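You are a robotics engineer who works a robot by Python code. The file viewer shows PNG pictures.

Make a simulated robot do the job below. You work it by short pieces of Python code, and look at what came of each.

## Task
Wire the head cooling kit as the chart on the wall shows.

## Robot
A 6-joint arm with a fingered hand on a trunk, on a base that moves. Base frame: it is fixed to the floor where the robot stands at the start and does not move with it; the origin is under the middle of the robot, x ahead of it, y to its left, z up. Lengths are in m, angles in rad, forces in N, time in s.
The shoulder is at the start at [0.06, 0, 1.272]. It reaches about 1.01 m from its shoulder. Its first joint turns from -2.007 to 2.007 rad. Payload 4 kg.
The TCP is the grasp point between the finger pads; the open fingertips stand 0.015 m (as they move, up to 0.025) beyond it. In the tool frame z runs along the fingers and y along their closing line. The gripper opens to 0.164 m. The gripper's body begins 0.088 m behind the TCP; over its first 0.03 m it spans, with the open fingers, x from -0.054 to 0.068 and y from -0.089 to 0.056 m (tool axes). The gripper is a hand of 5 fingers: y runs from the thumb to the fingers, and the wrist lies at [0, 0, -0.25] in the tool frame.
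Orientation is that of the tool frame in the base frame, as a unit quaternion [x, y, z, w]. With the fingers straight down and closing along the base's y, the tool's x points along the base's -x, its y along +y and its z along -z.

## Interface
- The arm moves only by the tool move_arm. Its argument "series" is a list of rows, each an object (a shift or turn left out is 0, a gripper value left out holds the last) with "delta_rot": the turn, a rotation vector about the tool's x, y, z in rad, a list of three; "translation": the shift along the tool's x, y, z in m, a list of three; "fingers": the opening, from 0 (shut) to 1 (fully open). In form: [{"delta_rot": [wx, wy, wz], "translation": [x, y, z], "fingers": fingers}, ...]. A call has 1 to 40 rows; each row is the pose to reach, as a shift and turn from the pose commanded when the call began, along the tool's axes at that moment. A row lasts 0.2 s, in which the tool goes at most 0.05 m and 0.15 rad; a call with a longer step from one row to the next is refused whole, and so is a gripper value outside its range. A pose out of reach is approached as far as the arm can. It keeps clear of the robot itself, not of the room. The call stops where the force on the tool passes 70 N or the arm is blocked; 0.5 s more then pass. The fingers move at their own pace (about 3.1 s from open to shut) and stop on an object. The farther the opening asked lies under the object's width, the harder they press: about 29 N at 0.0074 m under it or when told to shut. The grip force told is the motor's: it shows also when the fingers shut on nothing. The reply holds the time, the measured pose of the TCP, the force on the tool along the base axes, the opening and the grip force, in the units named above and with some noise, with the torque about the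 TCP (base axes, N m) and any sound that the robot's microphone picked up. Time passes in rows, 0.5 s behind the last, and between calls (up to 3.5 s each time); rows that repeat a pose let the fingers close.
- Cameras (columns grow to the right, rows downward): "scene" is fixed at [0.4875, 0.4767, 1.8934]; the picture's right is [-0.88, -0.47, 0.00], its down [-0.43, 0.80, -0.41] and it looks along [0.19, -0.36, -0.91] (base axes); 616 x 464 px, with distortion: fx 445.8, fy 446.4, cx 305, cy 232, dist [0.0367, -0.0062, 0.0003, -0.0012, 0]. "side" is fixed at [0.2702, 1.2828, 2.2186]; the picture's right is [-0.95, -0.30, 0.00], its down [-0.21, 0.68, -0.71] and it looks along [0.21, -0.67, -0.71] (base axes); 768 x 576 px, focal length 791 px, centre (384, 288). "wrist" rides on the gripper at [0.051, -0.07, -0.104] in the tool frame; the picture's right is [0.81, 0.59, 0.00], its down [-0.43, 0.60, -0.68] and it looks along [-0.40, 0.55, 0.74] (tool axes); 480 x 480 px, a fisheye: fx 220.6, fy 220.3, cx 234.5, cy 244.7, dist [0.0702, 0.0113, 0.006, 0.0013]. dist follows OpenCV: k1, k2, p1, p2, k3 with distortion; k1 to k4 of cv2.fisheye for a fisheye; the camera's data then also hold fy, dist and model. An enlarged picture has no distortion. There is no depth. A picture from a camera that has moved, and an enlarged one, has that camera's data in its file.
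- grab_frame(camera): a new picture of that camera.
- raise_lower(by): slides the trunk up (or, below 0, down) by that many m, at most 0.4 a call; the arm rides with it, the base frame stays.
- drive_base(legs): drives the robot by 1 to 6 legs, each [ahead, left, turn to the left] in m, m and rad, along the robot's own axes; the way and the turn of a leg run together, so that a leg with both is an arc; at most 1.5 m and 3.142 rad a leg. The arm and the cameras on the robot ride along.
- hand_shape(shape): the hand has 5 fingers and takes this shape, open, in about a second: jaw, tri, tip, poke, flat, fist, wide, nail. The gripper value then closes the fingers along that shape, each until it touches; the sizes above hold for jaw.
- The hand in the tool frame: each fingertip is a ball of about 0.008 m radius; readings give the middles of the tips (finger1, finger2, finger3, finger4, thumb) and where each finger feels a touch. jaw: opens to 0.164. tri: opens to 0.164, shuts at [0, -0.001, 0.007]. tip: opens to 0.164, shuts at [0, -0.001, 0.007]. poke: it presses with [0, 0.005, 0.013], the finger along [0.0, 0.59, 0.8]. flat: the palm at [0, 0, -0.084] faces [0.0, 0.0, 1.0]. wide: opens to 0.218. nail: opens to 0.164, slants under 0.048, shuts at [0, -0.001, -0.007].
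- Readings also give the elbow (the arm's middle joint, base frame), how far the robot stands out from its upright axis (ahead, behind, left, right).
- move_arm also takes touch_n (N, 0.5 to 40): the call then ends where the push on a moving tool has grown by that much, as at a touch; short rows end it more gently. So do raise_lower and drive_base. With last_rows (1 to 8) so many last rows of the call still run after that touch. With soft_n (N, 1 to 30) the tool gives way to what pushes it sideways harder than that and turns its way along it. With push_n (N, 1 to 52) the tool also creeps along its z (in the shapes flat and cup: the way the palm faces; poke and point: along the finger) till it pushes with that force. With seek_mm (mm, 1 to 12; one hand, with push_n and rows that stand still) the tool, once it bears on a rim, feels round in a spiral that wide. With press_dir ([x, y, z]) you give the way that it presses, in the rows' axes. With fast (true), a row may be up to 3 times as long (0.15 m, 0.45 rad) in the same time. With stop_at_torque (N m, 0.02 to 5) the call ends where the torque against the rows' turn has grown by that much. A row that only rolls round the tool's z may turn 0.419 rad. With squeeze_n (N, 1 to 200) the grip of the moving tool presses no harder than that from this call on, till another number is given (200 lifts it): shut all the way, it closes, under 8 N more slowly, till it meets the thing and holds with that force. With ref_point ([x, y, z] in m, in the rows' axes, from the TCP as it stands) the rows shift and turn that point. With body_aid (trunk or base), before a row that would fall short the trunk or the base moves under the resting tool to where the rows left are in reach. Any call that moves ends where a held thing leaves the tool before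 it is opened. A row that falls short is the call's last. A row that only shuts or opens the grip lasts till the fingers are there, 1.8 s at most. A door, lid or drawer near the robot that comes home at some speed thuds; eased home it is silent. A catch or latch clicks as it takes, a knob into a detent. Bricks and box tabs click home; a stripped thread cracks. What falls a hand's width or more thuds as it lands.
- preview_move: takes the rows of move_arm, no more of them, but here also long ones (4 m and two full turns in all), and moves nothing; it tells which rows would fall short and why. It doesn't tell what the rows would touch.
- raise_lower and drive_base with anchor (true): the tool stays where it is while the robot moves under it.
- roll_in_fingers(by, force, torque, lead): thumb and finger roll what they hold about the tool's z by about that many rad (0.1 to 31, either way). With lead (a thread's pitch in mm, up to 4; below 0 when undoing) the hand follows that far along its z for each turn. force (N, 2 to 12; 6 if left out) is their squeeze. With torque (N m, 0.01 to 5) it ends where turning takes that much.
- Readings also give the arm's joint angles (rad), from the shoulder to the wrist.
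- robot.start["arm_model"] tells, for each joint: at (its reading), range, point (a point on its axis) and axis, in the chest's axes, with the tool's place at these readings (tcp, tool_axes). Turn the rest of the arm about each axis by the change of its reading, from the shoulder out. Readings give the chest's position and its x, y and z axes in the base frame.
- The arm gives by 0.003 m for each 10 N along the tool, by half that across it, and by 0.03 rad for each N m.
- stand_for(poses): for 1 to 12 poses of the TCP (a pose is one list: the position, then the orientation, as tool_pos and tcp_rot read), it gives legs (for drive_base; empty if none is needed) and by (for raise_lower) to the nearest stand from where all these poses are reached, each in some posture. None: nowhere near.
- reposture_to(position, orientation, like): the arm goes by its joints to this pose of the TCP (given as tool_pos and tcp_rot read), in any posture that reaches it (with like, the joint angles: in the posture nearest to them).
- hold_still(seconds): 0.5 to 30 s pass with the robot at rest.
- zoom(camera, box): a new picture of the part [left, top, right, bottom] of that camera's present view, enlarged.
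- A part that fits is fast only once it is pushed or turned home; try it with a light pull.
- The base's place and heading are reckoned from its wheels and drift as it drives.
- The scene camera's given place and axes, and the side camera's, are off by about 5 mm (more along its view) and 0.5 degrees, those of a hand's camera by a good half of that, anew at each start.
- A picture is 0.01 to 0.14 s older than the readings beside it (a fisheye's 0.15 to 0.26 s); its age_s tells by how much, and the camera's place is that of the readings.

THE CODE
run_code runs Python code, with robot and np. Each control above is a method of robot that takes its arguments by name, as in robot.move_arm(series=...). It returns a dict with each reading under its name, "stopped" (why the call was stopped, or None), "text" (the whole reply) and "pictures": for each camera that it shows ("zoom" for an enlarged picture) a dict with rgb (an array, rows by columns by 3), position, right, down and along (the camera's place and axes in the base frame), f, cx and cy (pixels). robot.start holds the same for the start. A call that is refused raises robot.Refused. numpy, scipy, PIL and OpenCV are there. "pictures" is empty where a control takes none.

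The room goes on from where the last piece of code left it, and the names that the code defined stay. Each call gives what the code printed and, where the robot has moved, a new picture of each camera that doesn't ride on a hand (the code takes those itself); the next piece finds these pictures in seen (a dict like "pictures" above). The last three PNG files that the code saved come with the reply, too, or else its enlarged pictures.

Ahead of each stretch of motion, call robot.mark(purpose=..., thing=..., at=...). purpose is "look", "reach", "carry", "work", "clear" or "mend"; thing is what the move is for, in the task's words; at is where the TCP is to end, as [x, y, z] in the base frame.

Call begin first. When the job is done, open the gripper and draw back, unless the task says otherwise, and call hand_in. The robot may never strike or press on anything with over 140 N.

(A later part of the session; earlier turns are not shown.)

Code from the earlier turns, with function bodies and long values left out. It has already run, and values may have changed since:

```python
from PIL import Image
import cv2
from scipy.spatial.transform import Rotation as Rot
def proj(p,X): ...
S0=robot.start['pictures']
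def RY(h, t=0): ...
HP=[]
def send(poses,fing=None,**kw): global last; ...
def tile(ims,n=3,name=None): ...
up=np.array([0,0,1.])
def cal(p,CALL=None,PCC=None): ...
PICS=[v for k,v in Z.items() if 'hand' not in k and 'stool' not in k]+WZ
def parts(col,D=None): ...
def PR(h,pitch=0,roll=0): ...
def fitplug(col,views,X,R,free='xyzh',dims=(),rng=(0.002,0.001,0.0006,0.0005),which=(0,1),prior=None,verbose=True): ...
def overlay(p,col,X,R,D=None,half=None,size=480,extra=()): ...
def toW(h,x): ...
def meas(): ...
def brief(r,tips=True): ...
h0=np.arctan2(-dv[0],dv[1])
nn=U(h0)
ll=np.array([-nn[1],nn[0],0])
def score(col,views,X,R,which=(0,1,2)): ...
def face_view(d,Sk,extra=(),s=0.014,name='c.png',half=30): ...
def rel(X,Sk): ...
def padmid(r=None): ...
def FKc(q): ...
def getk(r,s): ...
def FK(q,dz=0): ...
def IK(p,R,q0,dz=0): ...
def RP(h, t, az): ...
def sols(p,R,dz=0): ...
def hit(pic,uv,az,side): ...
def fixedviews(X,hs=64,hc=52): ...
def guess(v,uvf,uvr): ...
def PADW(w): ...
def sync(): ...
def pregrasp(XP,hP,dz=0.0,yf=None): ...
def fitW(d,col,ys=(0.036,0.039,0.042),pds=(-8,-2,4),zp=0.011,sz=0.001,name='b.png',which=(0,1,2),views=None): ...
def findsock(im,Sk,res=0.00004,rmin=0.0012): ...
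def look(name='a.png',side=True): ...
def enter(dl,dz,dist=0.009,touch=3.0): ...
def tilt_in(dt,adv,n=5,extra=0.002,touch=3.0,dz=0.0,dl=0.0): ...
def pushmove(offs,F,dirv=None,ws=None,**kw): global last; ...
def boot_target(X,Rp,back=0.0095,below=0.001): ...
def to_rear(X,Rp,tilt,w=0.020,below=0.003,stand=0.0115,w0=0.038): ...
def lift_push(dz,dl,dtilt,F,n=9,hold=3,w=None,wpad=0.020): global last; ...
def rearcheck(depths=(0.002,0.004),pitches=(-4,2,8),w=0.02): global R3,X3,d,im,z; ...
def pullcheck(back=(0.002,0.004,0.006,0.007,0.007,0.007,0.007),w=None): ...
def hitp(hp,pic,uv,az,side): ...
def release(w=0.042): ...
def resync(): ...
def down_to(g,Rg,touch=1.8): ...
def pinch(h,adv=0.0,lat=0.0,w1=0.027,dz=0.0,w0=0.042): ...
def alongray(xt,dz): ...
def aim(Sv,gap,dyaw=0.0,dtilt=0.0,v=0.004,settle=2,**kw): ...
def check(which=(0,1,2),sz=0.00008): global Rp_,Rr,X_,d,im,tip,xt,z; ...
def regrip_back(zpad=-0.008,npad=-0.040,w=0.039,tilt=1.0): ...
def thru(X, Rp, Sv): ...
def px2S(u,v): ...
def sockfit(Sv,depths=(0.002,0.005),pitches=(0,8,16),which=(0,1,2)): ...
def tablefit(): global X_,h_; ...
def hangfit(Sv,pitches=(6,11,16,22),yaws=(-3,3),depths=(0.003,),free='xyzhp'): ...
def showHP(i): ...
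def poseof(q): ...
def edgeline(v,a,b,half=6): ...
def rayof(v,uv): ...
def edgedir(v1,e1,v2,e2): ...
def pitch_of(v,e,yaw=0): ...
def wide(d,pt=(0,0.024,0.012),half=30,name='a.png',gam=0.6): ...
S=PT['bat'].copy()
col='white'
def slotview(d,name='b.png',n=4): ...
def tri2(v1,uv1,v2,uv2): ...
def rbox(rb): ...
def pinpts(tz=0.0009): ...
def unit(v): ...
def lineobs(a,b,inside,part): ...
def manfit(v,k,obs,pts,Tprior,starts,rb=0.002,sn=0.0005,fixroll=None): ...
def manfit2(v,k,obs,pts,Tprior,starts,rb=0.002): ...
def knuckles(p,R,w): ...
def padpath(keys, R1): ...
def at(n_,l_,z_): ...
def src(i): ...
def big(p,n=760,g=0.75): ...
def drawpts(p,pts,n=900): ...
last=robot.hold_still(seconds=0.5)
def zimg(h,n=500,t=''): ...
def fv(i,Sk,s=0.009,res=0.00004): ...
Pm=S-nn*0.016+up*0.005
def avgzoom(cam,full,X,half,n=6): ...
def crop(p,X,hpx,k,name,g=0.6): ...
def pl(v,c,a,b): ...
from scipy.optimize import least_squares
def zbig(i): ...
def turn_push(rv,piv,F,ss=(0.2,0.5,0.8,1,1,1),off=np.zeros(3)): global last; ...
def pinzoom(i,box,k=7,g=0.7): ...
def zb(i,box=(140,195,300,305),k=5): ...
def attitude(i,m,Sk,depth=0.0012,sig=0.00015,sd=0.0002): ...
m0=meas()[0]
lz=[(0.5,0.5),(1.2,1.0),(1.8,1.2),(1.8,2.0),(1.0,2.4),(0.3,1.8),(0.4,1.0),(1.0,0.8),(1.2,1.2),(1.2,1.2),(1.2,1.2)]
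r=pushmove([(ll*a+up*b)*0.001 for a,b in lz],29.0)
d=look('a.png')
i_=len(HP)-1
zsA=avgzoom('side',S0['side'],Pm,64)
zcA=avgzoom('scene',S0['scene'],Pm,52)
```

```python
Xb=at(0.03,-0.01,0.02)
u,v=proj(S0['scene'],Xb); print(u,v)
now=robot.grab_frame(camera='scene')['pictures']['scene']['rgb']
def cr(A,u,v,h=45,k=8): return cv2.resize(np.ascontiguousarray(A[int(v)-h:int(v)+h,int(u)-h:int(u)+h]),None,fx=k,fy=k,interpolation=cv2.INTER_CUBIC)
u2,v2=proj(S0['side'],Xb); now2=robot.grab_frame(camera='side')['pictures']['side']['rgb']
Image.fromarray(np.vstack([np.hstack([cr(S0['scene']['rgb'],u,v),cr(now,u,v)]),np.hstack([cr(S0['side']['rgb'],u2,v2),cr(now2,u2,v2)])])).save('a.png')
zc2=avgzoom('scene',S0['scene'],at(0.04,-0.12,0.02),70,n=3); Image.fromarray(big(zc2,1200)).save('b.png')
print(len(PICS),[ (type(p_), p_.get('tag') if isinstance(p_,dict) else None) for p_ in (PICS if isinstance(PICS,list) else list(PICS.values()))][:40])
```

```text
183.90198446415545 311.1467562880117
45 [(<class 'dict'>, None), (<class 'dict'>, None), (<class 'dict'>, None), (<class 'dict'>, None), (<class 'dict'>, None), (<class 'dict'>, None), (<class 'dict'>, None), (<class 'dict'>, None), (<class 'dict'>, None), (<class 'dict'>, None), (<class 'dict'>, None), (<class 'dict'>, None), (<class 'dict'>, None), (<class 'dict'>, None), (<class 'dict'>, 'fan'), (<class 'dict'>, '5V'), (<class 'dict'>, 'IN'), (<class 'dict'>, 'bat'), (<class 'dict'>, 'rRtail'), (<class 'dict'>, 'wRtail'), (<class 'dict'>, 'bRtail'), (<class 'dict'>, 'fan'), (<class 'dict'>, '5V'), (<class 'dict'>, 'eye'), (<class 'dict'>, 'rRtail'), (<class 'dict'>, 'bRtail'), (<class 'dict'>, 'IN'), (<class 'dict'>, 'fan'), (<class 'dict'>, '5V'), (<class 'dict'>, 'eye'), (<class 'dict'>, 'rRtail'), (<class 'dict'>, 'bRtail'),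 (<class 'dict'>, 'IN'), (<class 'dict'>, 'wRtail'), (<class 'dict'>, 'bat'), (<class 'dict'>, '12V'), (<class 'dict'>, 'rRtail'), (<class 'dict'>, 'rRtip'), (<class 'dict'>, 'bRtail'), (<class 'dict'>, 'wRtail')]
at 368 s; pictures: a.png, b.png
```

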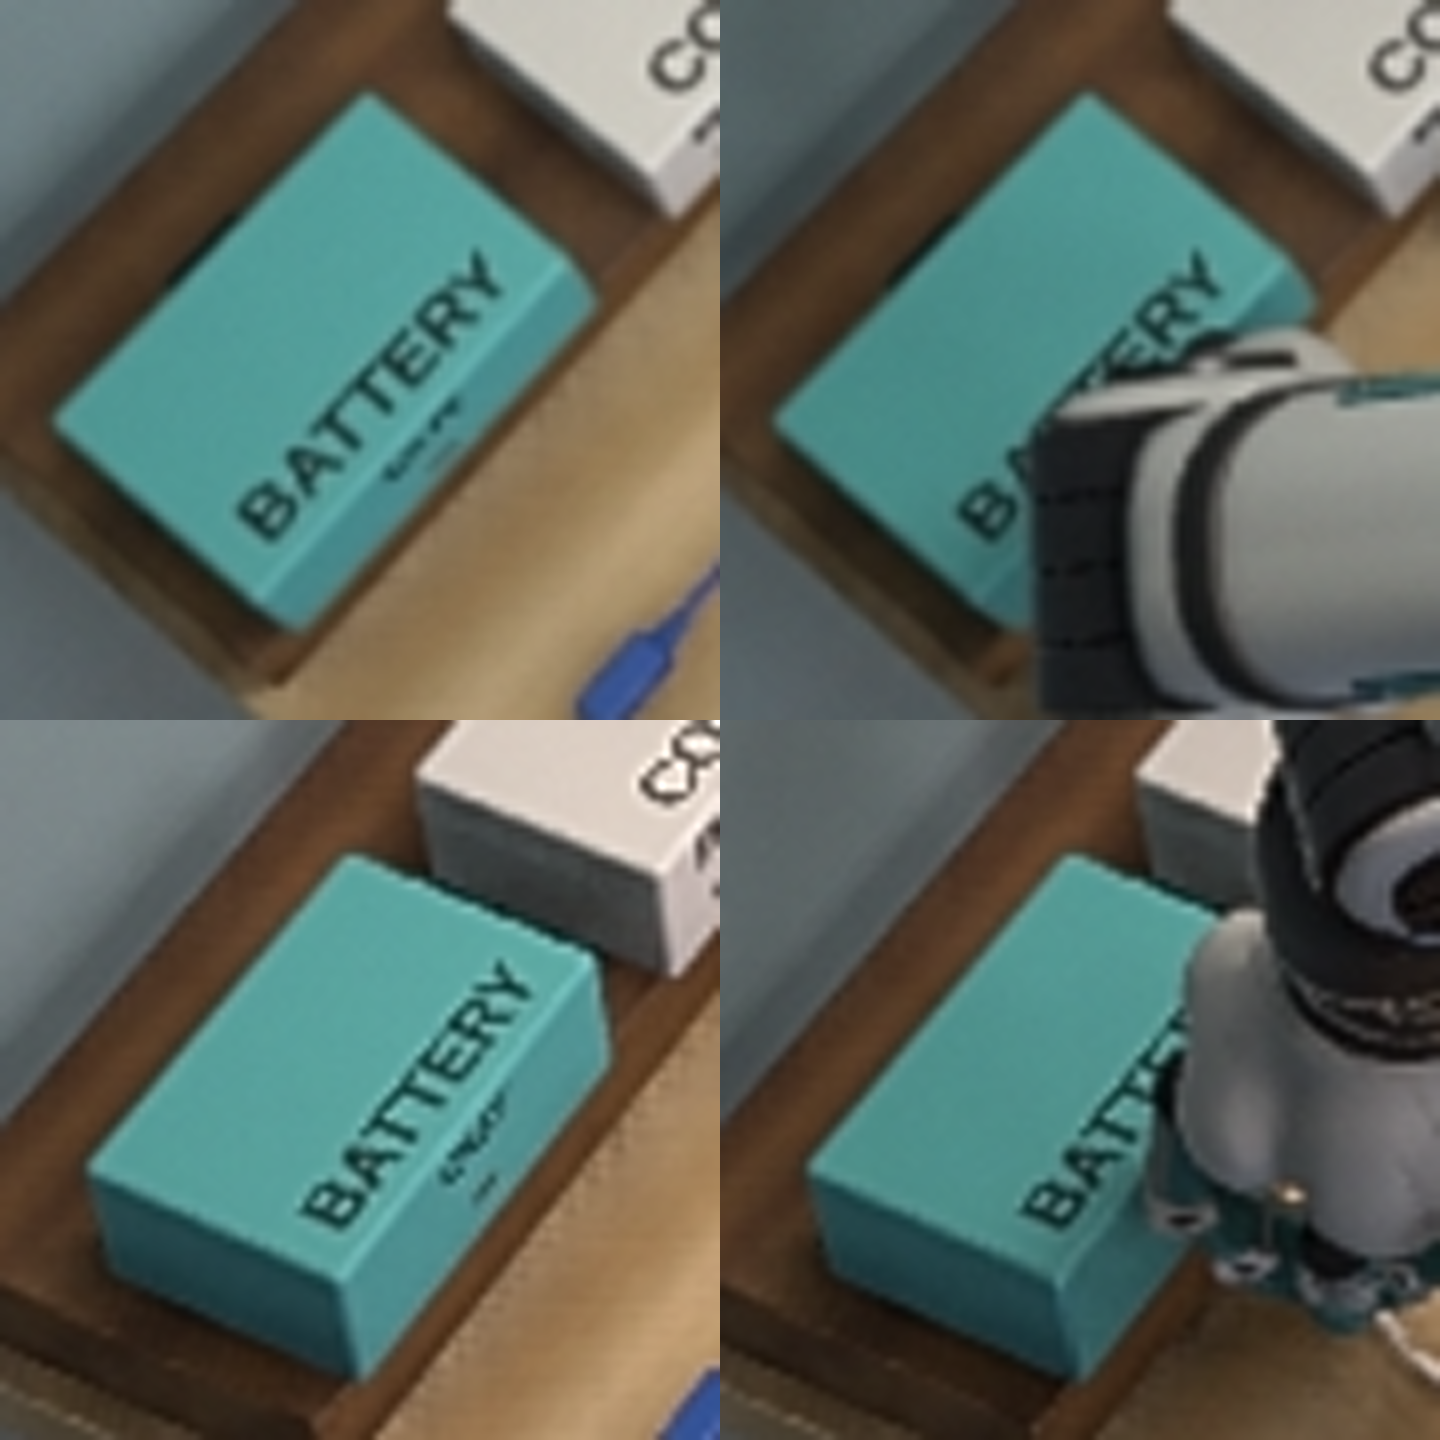

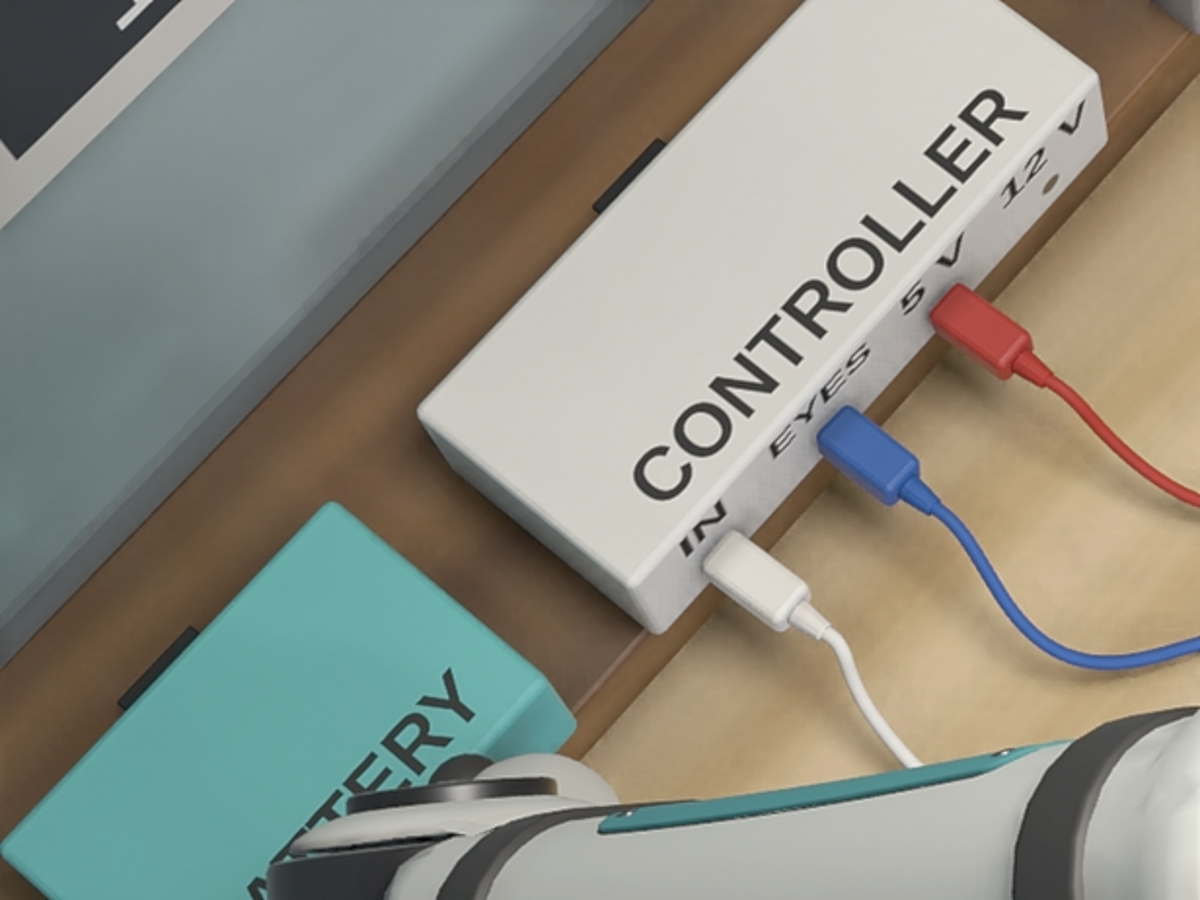

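```python
cs=crop(zsA,Pm,110,5,'a.png',0.75)
n3=pl(zsA,cs,(600,513),(725,580))
for yw in (-2,0,2,4):
    pt=least_squares(lambda x:[PR(h0+np.radians(yw),x[0])[:,0]@n3],[0]).x[0]; print('yaw',yw,'pitch',round(np.degrees(pt),1))
ims=[]
for pt in (3,10,17):
    Rp=PR(h0+np.radians(1),np.radians(pt)); Xf=at(-0.002,0.0035,0.0003)-Rp[:,0]*0.0066
    ims.append(overlay(zsA,col,Xf,Rp,size=520,half=85))
zs154=HP[154]['zs']; Rp=PR(h0,np.radians(0.7)); Xf=at(-0.002,0.0035,0.0003)-Rp[:,0]*0.0066
ims.append(overlay(zs154,col,Xf,Rp,size=520,half=85)); ims.append(overlay(HP[148]['zs'],col,at(-0.002,0.0035,0.0003)-PR(h0,np.radians(2))[:,0]*0.0066,PR(h0,np.radians(2)),size=520,half=85))
zq=avgzoom('wrist',d['w'],toW(d,[0,-0.012,0.018]),45,n=3); ims.append(big(zq,520,0.6))
tile(ims,3,'b.png');
```

```text
yaw -2 pitch 5.1
yaw 0 pitch 8.7
yaw 2 pitch 12.2
yaw 4 pitch 15.6
at 368 s; pictures: a.png, b.png
```

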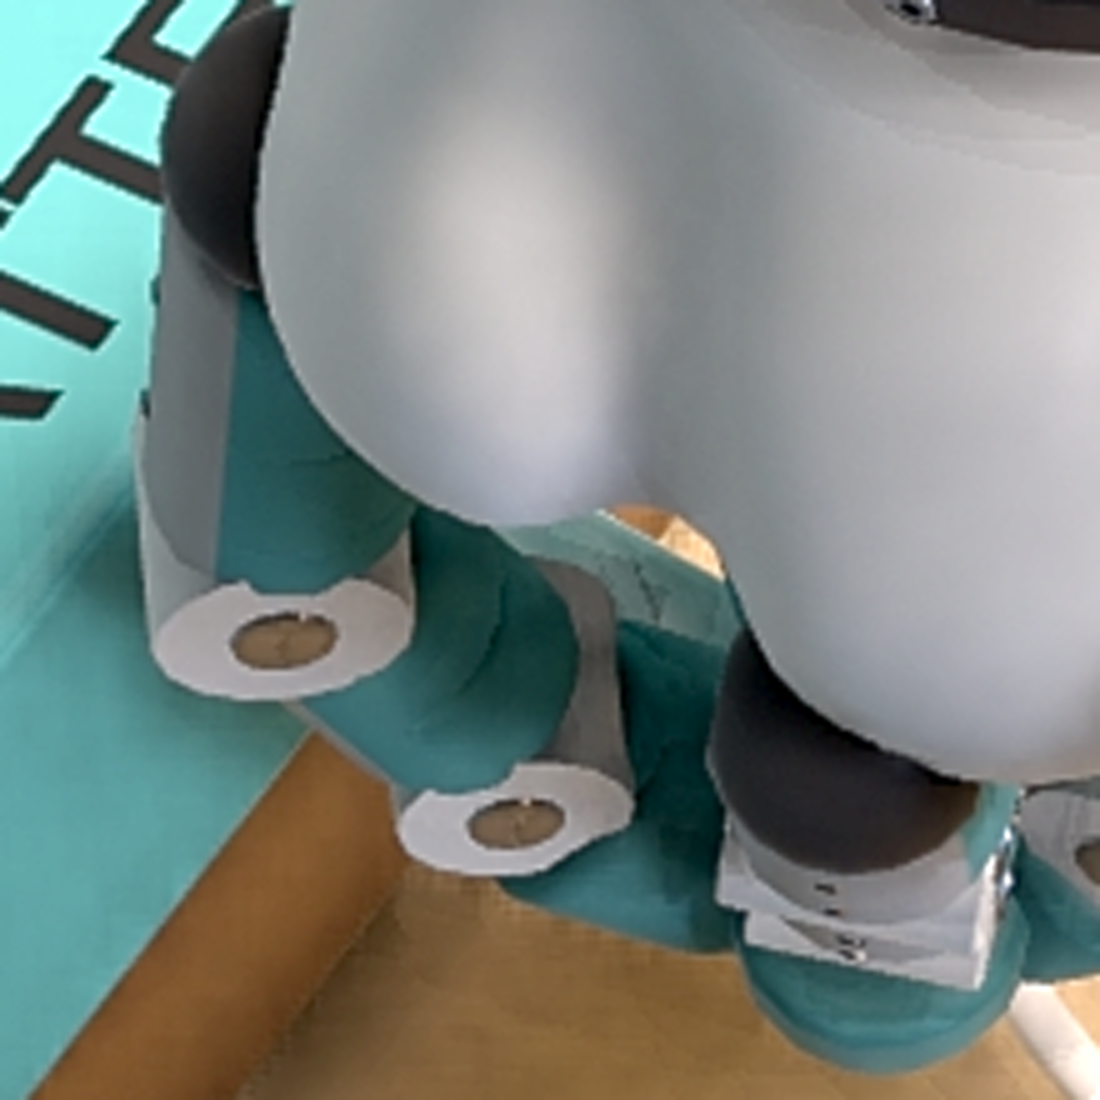

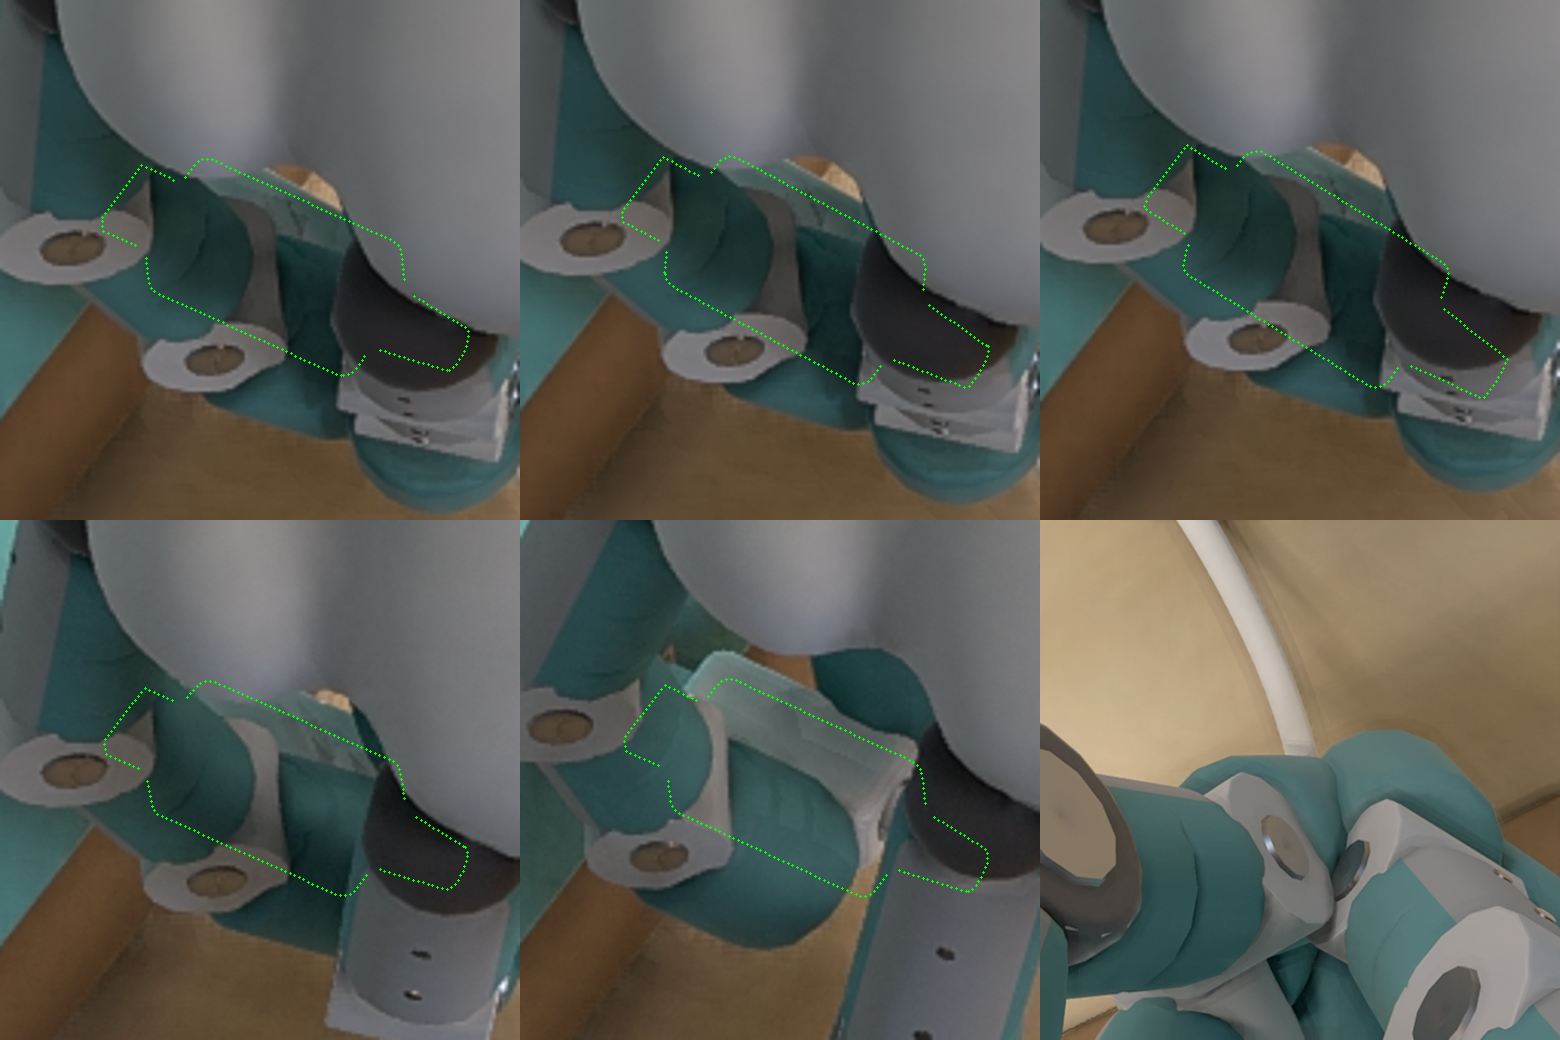

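```python
robot.mark(purpose='mend',thing='white plug caught at the mouth of BATTERY OUT (loosen the grip)',at=[float(v) for v in meas()[0]-nn*0.005+up*0.003])
m0=meas()[0]; resync()
r=pushmove([up*z_ for z_ in (0.001,0.002,0.003,0.003,0.003,0.003,0.003)],5.0,ws=[0.015]*7); brief(r); print(rel(meas()[0],m0),'pads',rel(padmid(),S))
d=look('a.png'); face_view(d,S); wide(d,name='b.png')
```

```text
t 370.1 stop None p [0.7725, 0.4041, 0.9039] h -7.72 tilt 14.46 roll -4.12 F [-3.2, -0.5, 3.8] T [-0.02, -0.01, 0.01] w 0.015 ff 0.0
  tips [[0.013, -0.0049, 0.007], [0.012, 0.0148, 0.0079], [-0.0112, 0.0135, 0.0082], [-0.0155, -0.0046, 0.0063], [0.0004, -0.0148, 0.0056]]
   mean force: [-4.16, 0.3, 2.93]
   touch: [-, [0.0067, 0.0165, 0.014], [-0.007, 0.0139, 0.0151], -, -]
[ 0.0017 -0.0006  0.0042] pads [-0.0261 -0.0007  0.0041]
at 370 s; pictures: scene, side, a.png, c.png, b.png
```

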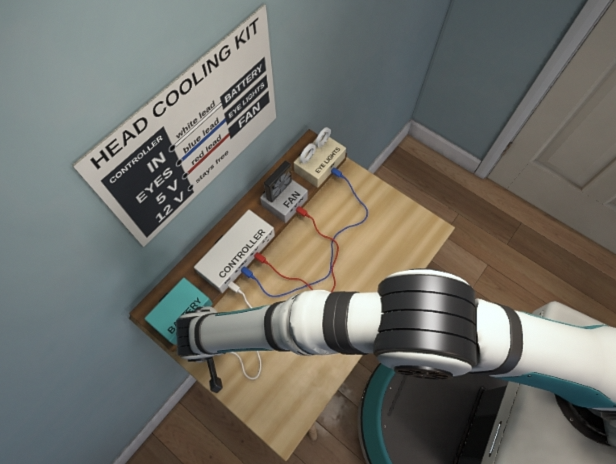

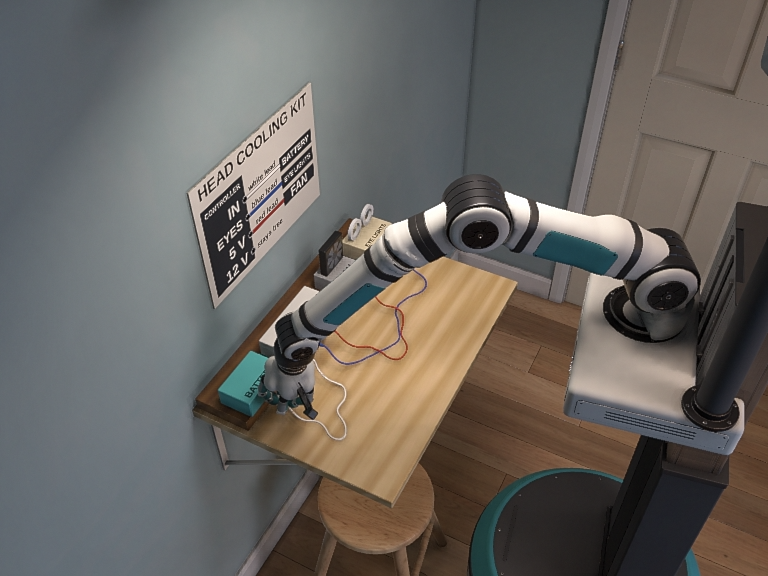

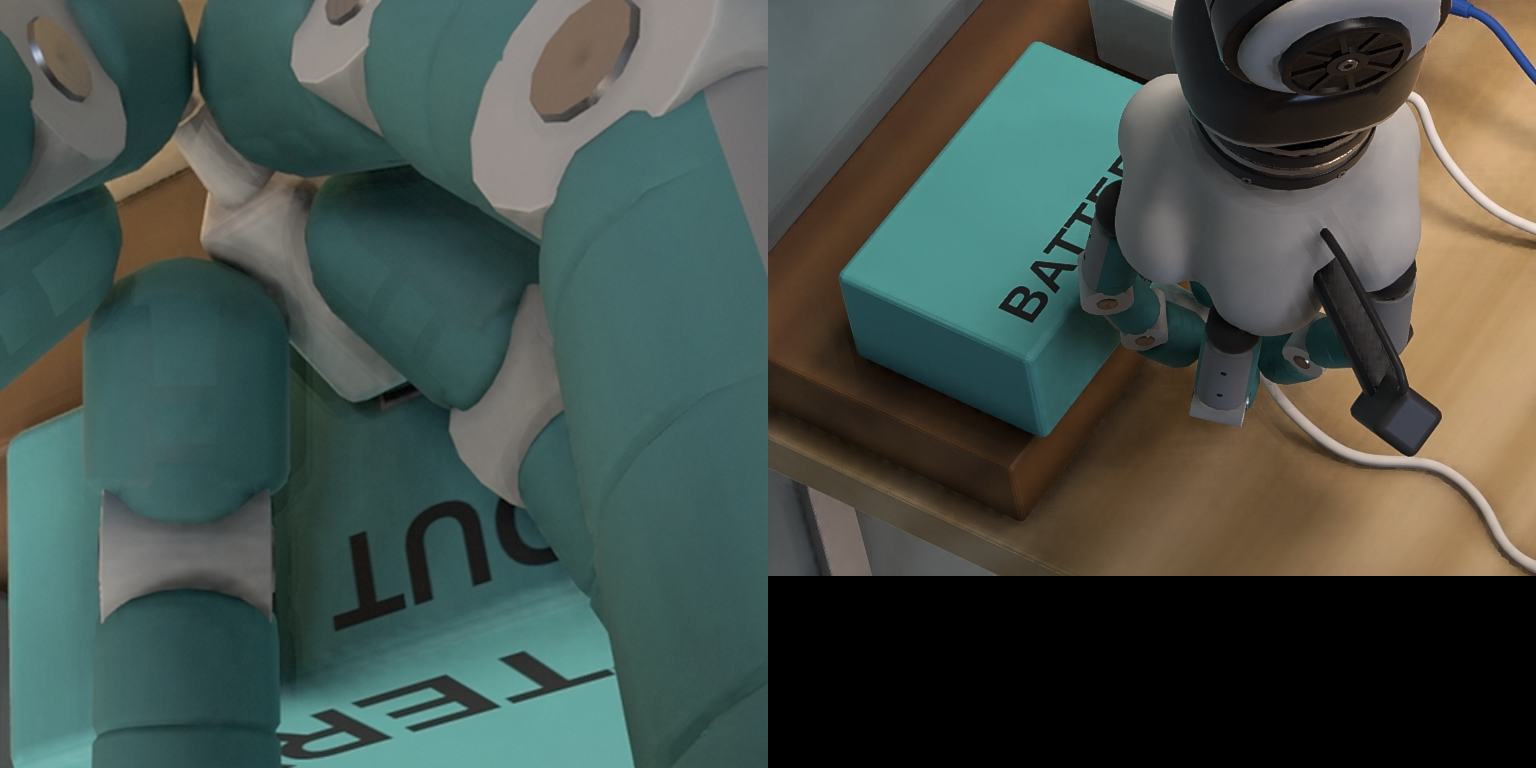

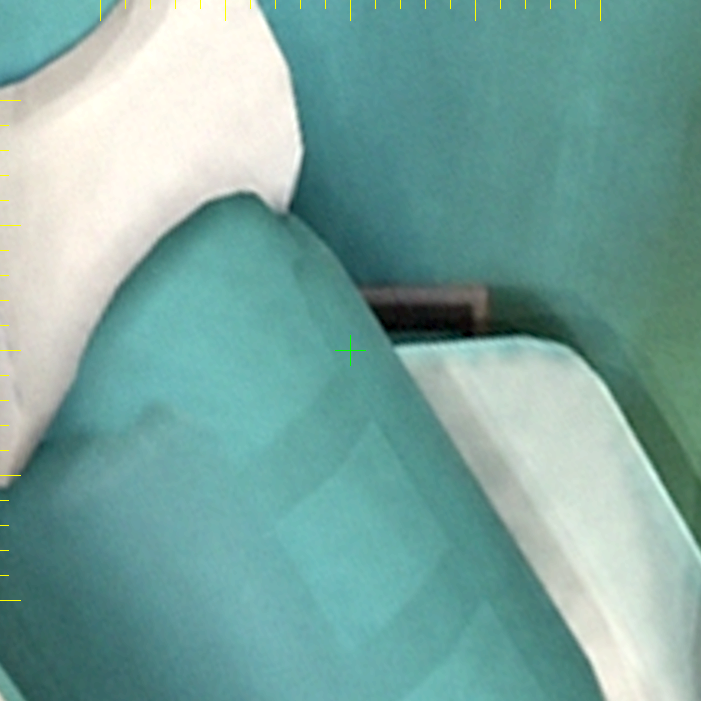

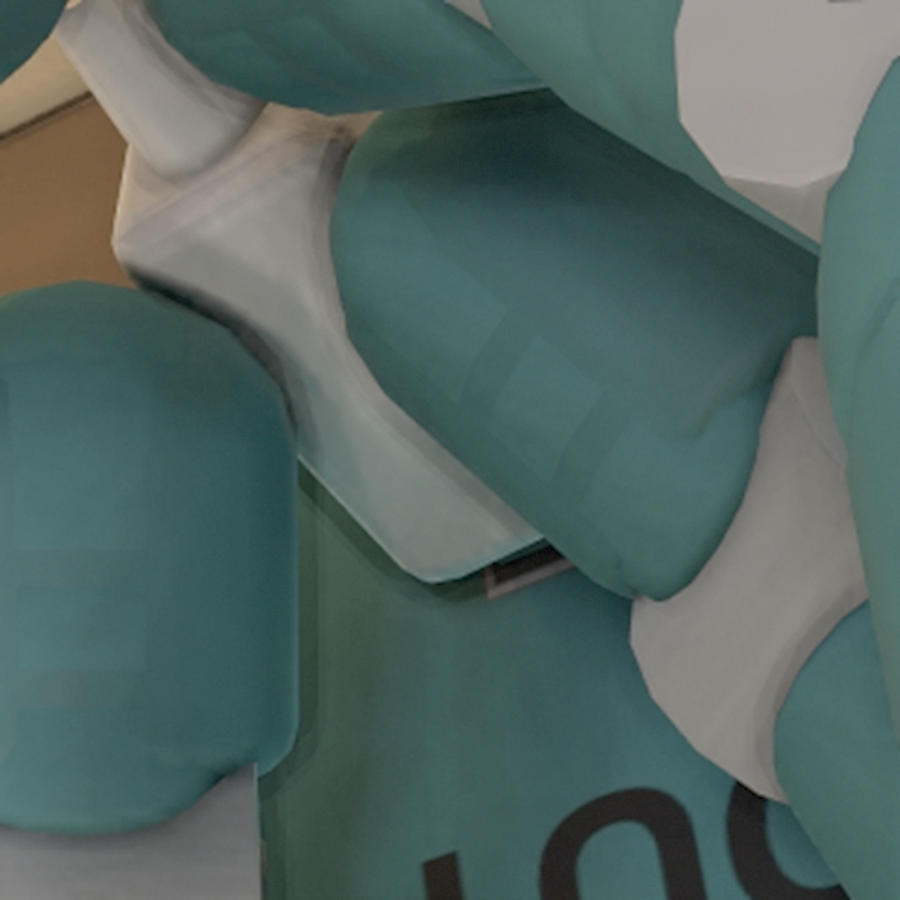

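```python
last=robot.hold_still(seconds=0.6); brief(last)
F=np.array(last['force']); Tq=np.array(last['torque']); print('F n,l,z',np.round([F@nn,F@ll,F[2]],2),'T',np.round([Tq@nn,Tq@ll,Tq[2]],3))
d=look('a.png'); i_=len(HP)-1
print('tcp',rel(d['rd']['p'],S),rel(meas()[0],S),knuckles(*meas(),0.015))
res=[]
for dep in (0.0012,0.003,0.005):
    for pt in (4,9,14):
        Rp=PR(h0+np.radians(2),np.radians(pt),np.radians(-4)); Xf=at(-0.0032+dep,0.0004,0.0013)-Rp[:,0]*0.0066
        Xf,Rp,_=fitplug(col,[d['zt']],Xf,Rp,free='xyzhpr',rng=(0.002,0.0012,0.0008,0.0005),which=(0,1),verbose=False)
        e=Rot.from_matrix(Rp).as_euler('ZYX'); sc=score(col,[d['zt']],Xf,Rp,(0,1)); res.append((sc,Xf,Rp))
        print(dep,pt,round(sc,1),'ypr',np.round(np.degrees([e[0]-h0,-e[1],e[2]]),1),'tip',np.round(rel(Xf+Rp[:,0]*0.0066,S)*1000,1))
sc,Xf,Rp=max(res,key=lambda b:b[0]); Image.fromarray(overlay(d['zt'],col,Xf,Rp,size=800)).save('b.png'); Image.fromarray(zb(i_,(110,60,300,290),4)).save('c.png')
```

```text
t 370.7 stop None p [0.7728, 0.4041, 0.904] h -7.72 tilt 14.46 roll -4.12 F [-3.8, -0.7, 3.9] T [0.01, -0.01, -0.02] w 0.015 ff 0.0
  tips [[0.013, -0.0049, 0.007], [0.0108, 0.0142, 0.0081], [-0.0114, 0.013, 0.0077], [-0.0155, -0.0046, 0.0063], [0.0004, -0.0148, 0.0056]]
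   mean force: [-3.4, 0.09, 3.84]
   touch: [-, [0.0075, 0.0155, 0.0147], [-0.0071, 0.0147, 0.0154], -, -]
F n,l,z [-3.61 -1.37  3.9 ] T [ 0.012 -0.008 -0.02 ]
tcp [-0.0417 -0.0013  0.008 ] [-0.0415 -0.0012  0.0085] 0.5
0.0012 4 3.8 ypr [-5.3  7.9 -5.8] tip [ 0.4 -3.8  6. ]
0.0012 9 7.8 ypr [-0.2 11.1  0.6] tip [-1.3  0.3  4.6]
0.0012 14 12.6 ypr [  9.   27.2 -14. ] tip [2.6 0.8 3.2]
0.003 4 4.2 ypr [  0.4  -7.  -11.2] tip [ 0.1  0.6 -0.2]
0.003 9 11.7 ypr [-4.7  2.9  9.8] tip [-1.  -1.5 -1.1]
0.003 14 13.1 ypr [  8.7  26.8 -12.8] tip [3.8 0.1 2. ]
0.005 4 6.3 ypr [ -8.5   4.4 -20.3] tip [ 1.8 -4.7  3.9]
0.005 9 12.0 ypr [-4.9  4.2  8.1] tip [-0.6 -1.9 -0.6]
0.005 14 11.7 ypr [-4.4  2.2 11.2] tip [ 0.1 -1.9 -2.7]
at 371 s; pictures: scene, side, a.png, b.png, c.png
```

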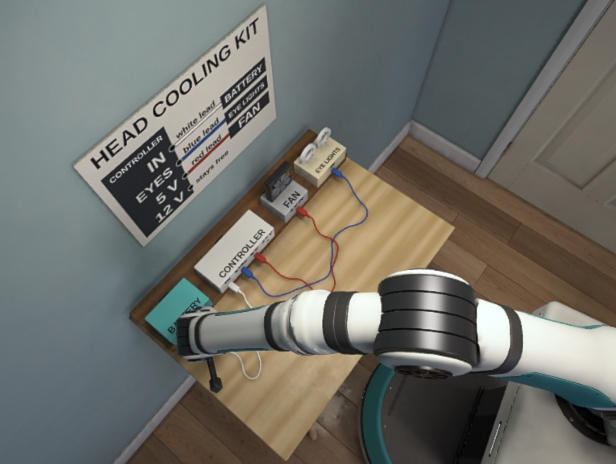

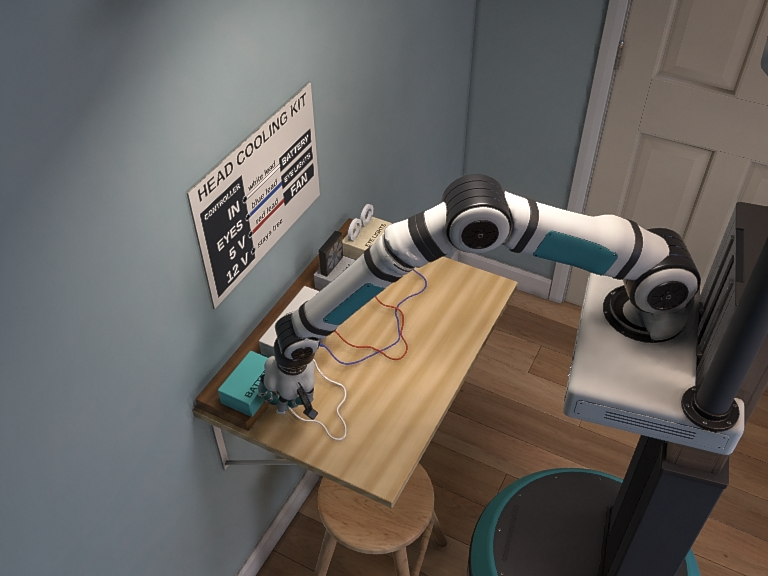

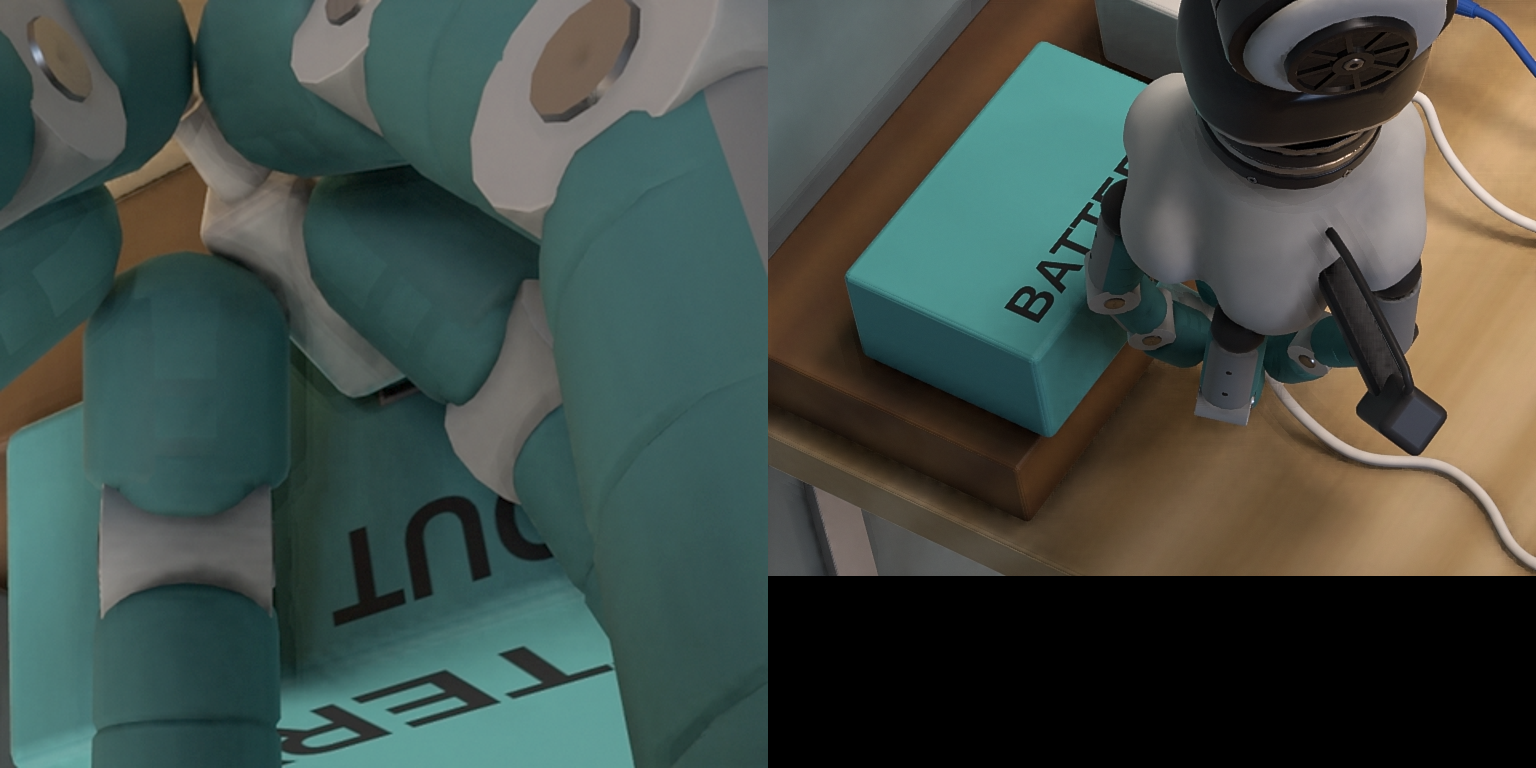

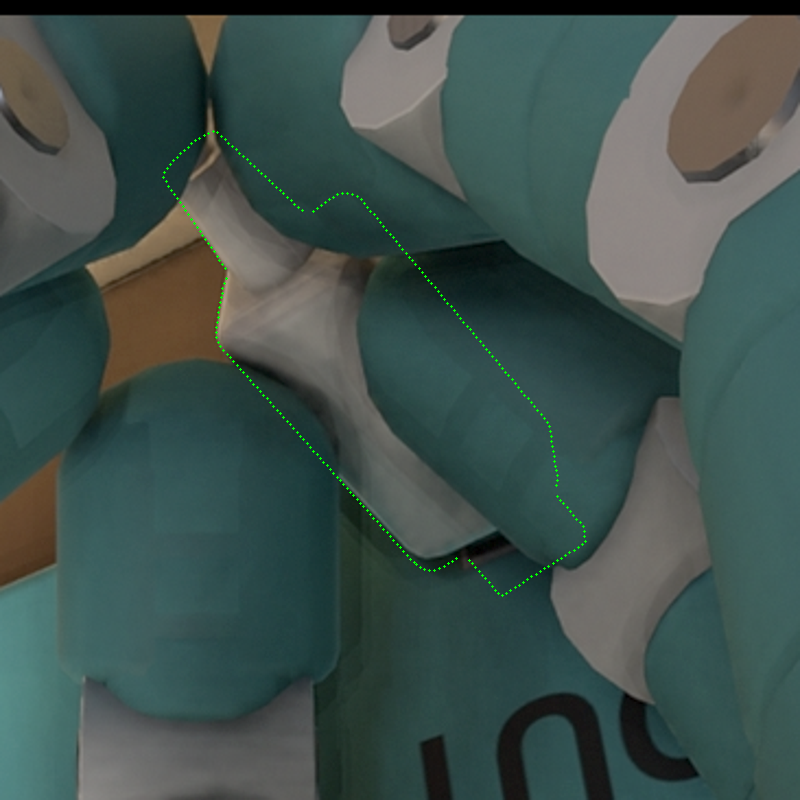

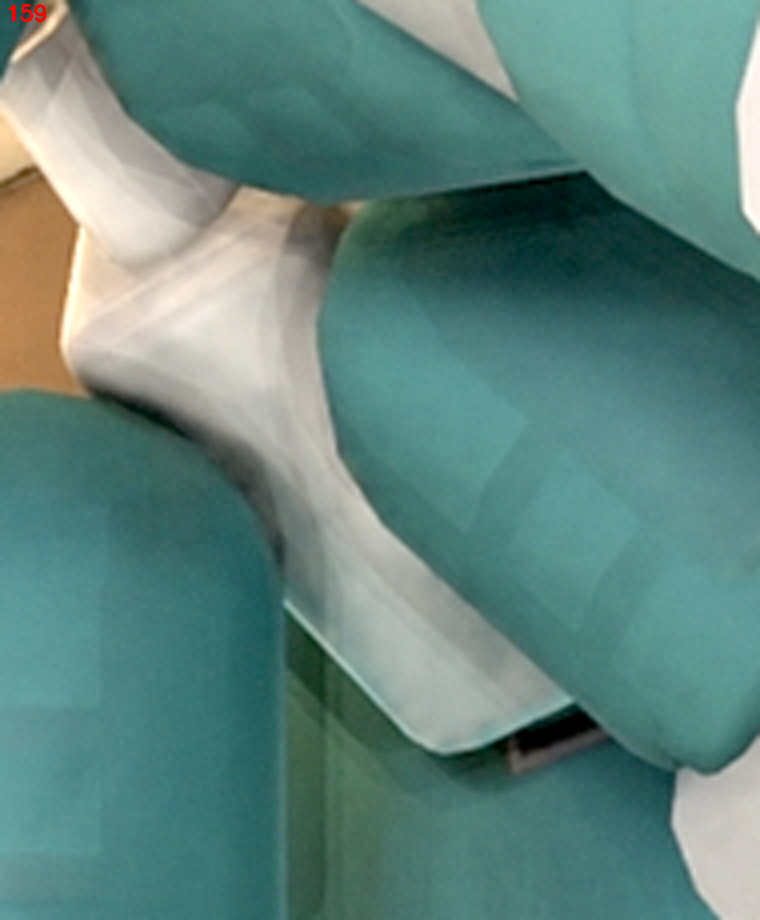

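```python
PTS=parts('white',None)
def linefit(v,cc,lines,corner,Sk,x0,sig=0.0003,verbose=True,depth=None,inside=None):
    C=cal(v)['position']; uv=lambda q:((q[0]+.5)/cc[2]-.5+cc[0],(q[1]+.5)/cc[2]-.5+cc[1])
    ry=rayof(v,uv(corner)); cr=C+ry*(((Sk-nn*0.003-C)@nn)/(ry@nn)); Sc=cr+ll*0.0055-up*0.0025
    ins=rayof(v,uv(inside)); L=[]
    for a,b,part,ax,sa in lines:
        n_=pl(v,cc,a,b); n_=-n_ if n_@ins>0 else n_; L.append((n_,part,ax,sa))
    def pose(x):
        R=PR(h0+x[0],x[1],x[2]); M0=Sc+ll*x[4]+up*x[5]     # the axis passes the mouth here
        return M0+R[:,0]*(x[3]-0.0066),R
    def f(x):
        X,R=pose(x); out=[x[4]/sig,x[5]/sig]
        if depth is not None: out.append((x[3]-depth)/0.00002)
        for n_,part,ax,sa in L:
            out.append(((X+PTS[part]@R.T-C)@n_).max()/0.00015)
            if ax is not None: out.append(R[:,ax]@n_/sa)
        return out
    o=least_squares(f,x0,x_scale=[1,1,1,.01,.01,.01]); x=o.x
    if verbose: print('ypr',np.round(np.degrees(x[:3]),1),'depth,l,z',np.round(x[3:]*1000,2),'cost',round(o.cost,1),np.round(o.fun[2:],1))
    return pose(x),x
v=d['zt']; cc=(110,60,4)
lines=[((287,604),(410,738),0,0,0.01),((470,752),(572,703),0,1,0.02),((62,340),(80,230),0,2,0.03),((2,100),(80,228),1,None,0)]
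for dep in (0.0012,0.0025,0.004,0.0055,None):
    (Xf,Rp),x=linefit(v,cc,lines,(511,774),S,[0,0.15,0,0.003,0,0],depth=dep,inside=(300,400))
Image.fromarray(overlay(v,col,Xf,Rp,size=900,extra=[])).save('b.png')
print('pads',rel(padmid(),S)); t=np.array(last['fingertips'])
```

```text
ypr [ 1.2 12.6 -0.2] depth,l,z [1.2  0.4  0.56] cost 11.6 [ 0.2  0.6 -1.  -0.5  2.6  1.7 -2.2 -1.3]
ypr [ 3.3 16.6 -1. ] depth,l,z [2.5  0.19 0.28] cost 2.5 [ 0.1  0.1 -0.6 -0.1  1.2  1.  -0.7 -0.6]
ypr [ 5.2 19.9 -1.5] depth,l,z [ 4.   -0.18 -0.36] cost 1.7 [-0.1 -0.3 -0.4  0.9 -0.   0.1  0.7 -0.1]
ypr [ 6.9 22.4 -0. ] depth,l,z [ 5.49 -0.55 -1.22] cost 17.3 [-0.3 -0.5 -0.5  2.7 -0.1 -0.4  2.6 -0. ]
ypr [ 4.5 18.9 -2. ] depth,l,z [ 3.34 -0.02  0.  ] cost 0.2 [-0.1 -0.4  0.2  0.1  0.3 -0.  -0.2]
pads [-0.0263 -0.0014  0.0043]
at 371 s; pictures: b.png
```

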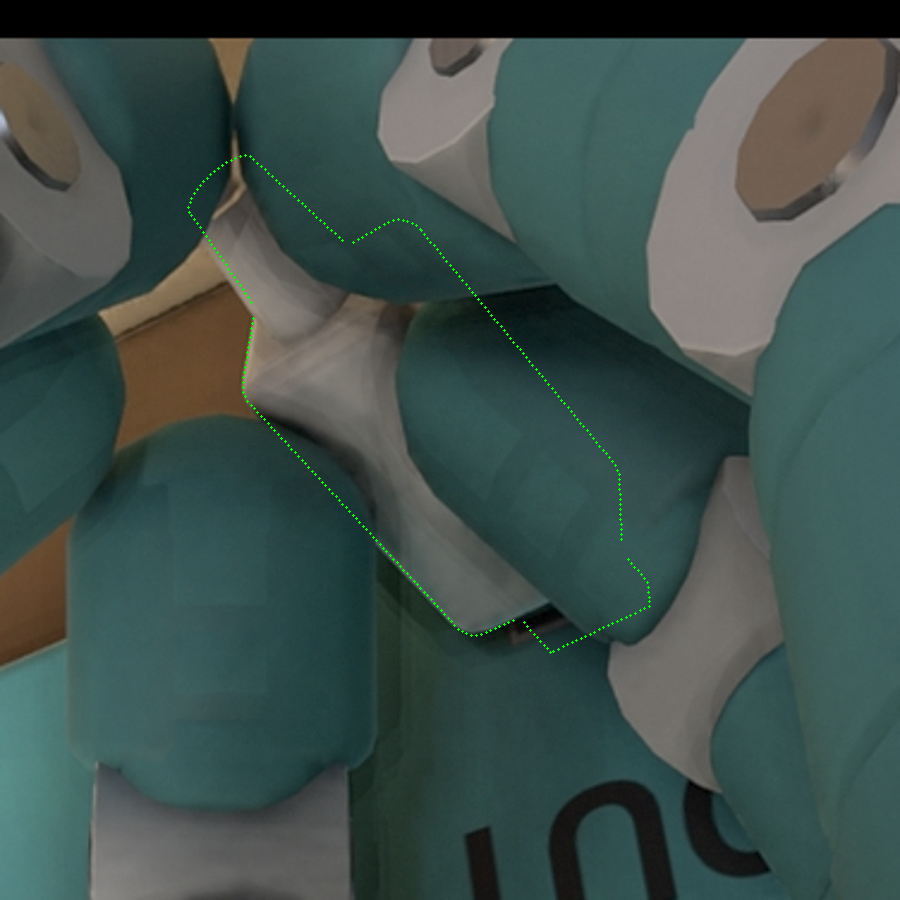

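```python
p,R=d['rd']['p'],d['rd']['R']; P0=p+R@PADW(0.015); print('P0',rel(P0,S))
Pt=Xf-Rp[:,0]*0.0205; print('axis point',rel(Pt,S)); Pt=Pt-up*0.0003
R1=RY(h0+np.radians(2.0),np.radians(18))
keys=[(P0+(Pt-P0)*a,sr,w) for a,sr,w in ((0.04,0.1,0.019),(0.2,0.35,0.023),(0.42,0.65,0.027),(0.65,0.9,0.027),(0.85,1,0.027),(1,1,0.027),(1,1,0.027))]
ps,fg=padpath(keys,R1)
robot.mark(purpose='mend',thing='white plug in BATTERY OUT (pads down to its sides)',at=[float(v) for v in Pt-R1@PADW(0.027)])
r=send(ps,fing=fg,touch_n=3.0); brief(r); print('pads',rel(padmid(),S))
d=look('a.png'); i_=len(HP)-1; Image.fromarray(zb(i_,(100,70,330,320),4)).save('c.png')
```

```text
P0 [-0.0278 -0.0012  0.0044]
axis point [-0.0254 -0.0002 -0.006 ]
knuckle clearance mm [np.float64(1.5), np.float64(2.2), np.float64(2.8), np.float64(2.9), np.float64(2.6), np.float64(2.3), np.float64(2.3)]
t 372.1 stop stopped in row 5: the force on the tool changed by as much as was asked; the commanded pose now lies on the row's line, as far along as the tool got p [0.7664, 0.4044, 0.898] h -7.94 tilt 17.28 roll -1.12 F [-2.3, -1.8, 2.6] T [-0.01, -0.02, -0.07] w 0.028 ff 0.0
  tips [[0.02, -0.0064, 0.0074], [0.0112, 0.018, 0.0062], [-0.0116, 0.0187, 0.0054], [-0.0201, -0.0058, 0.007], [-0.0001, -0.0217, 0.0059]]
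   touch: [-, [0.0069, 0.0191, 0.0127], [-0.0072, 0.0202, 0.0122], -, -]
   stopped in row 5: the force on the tool changed by as much as was asked; the commanded pose now lies on the row's line, as far along as the tool got
pads [-0.0286 -0.0016  0.0024]
at 373 s; pictures: scene, side, a.png, c.png
```

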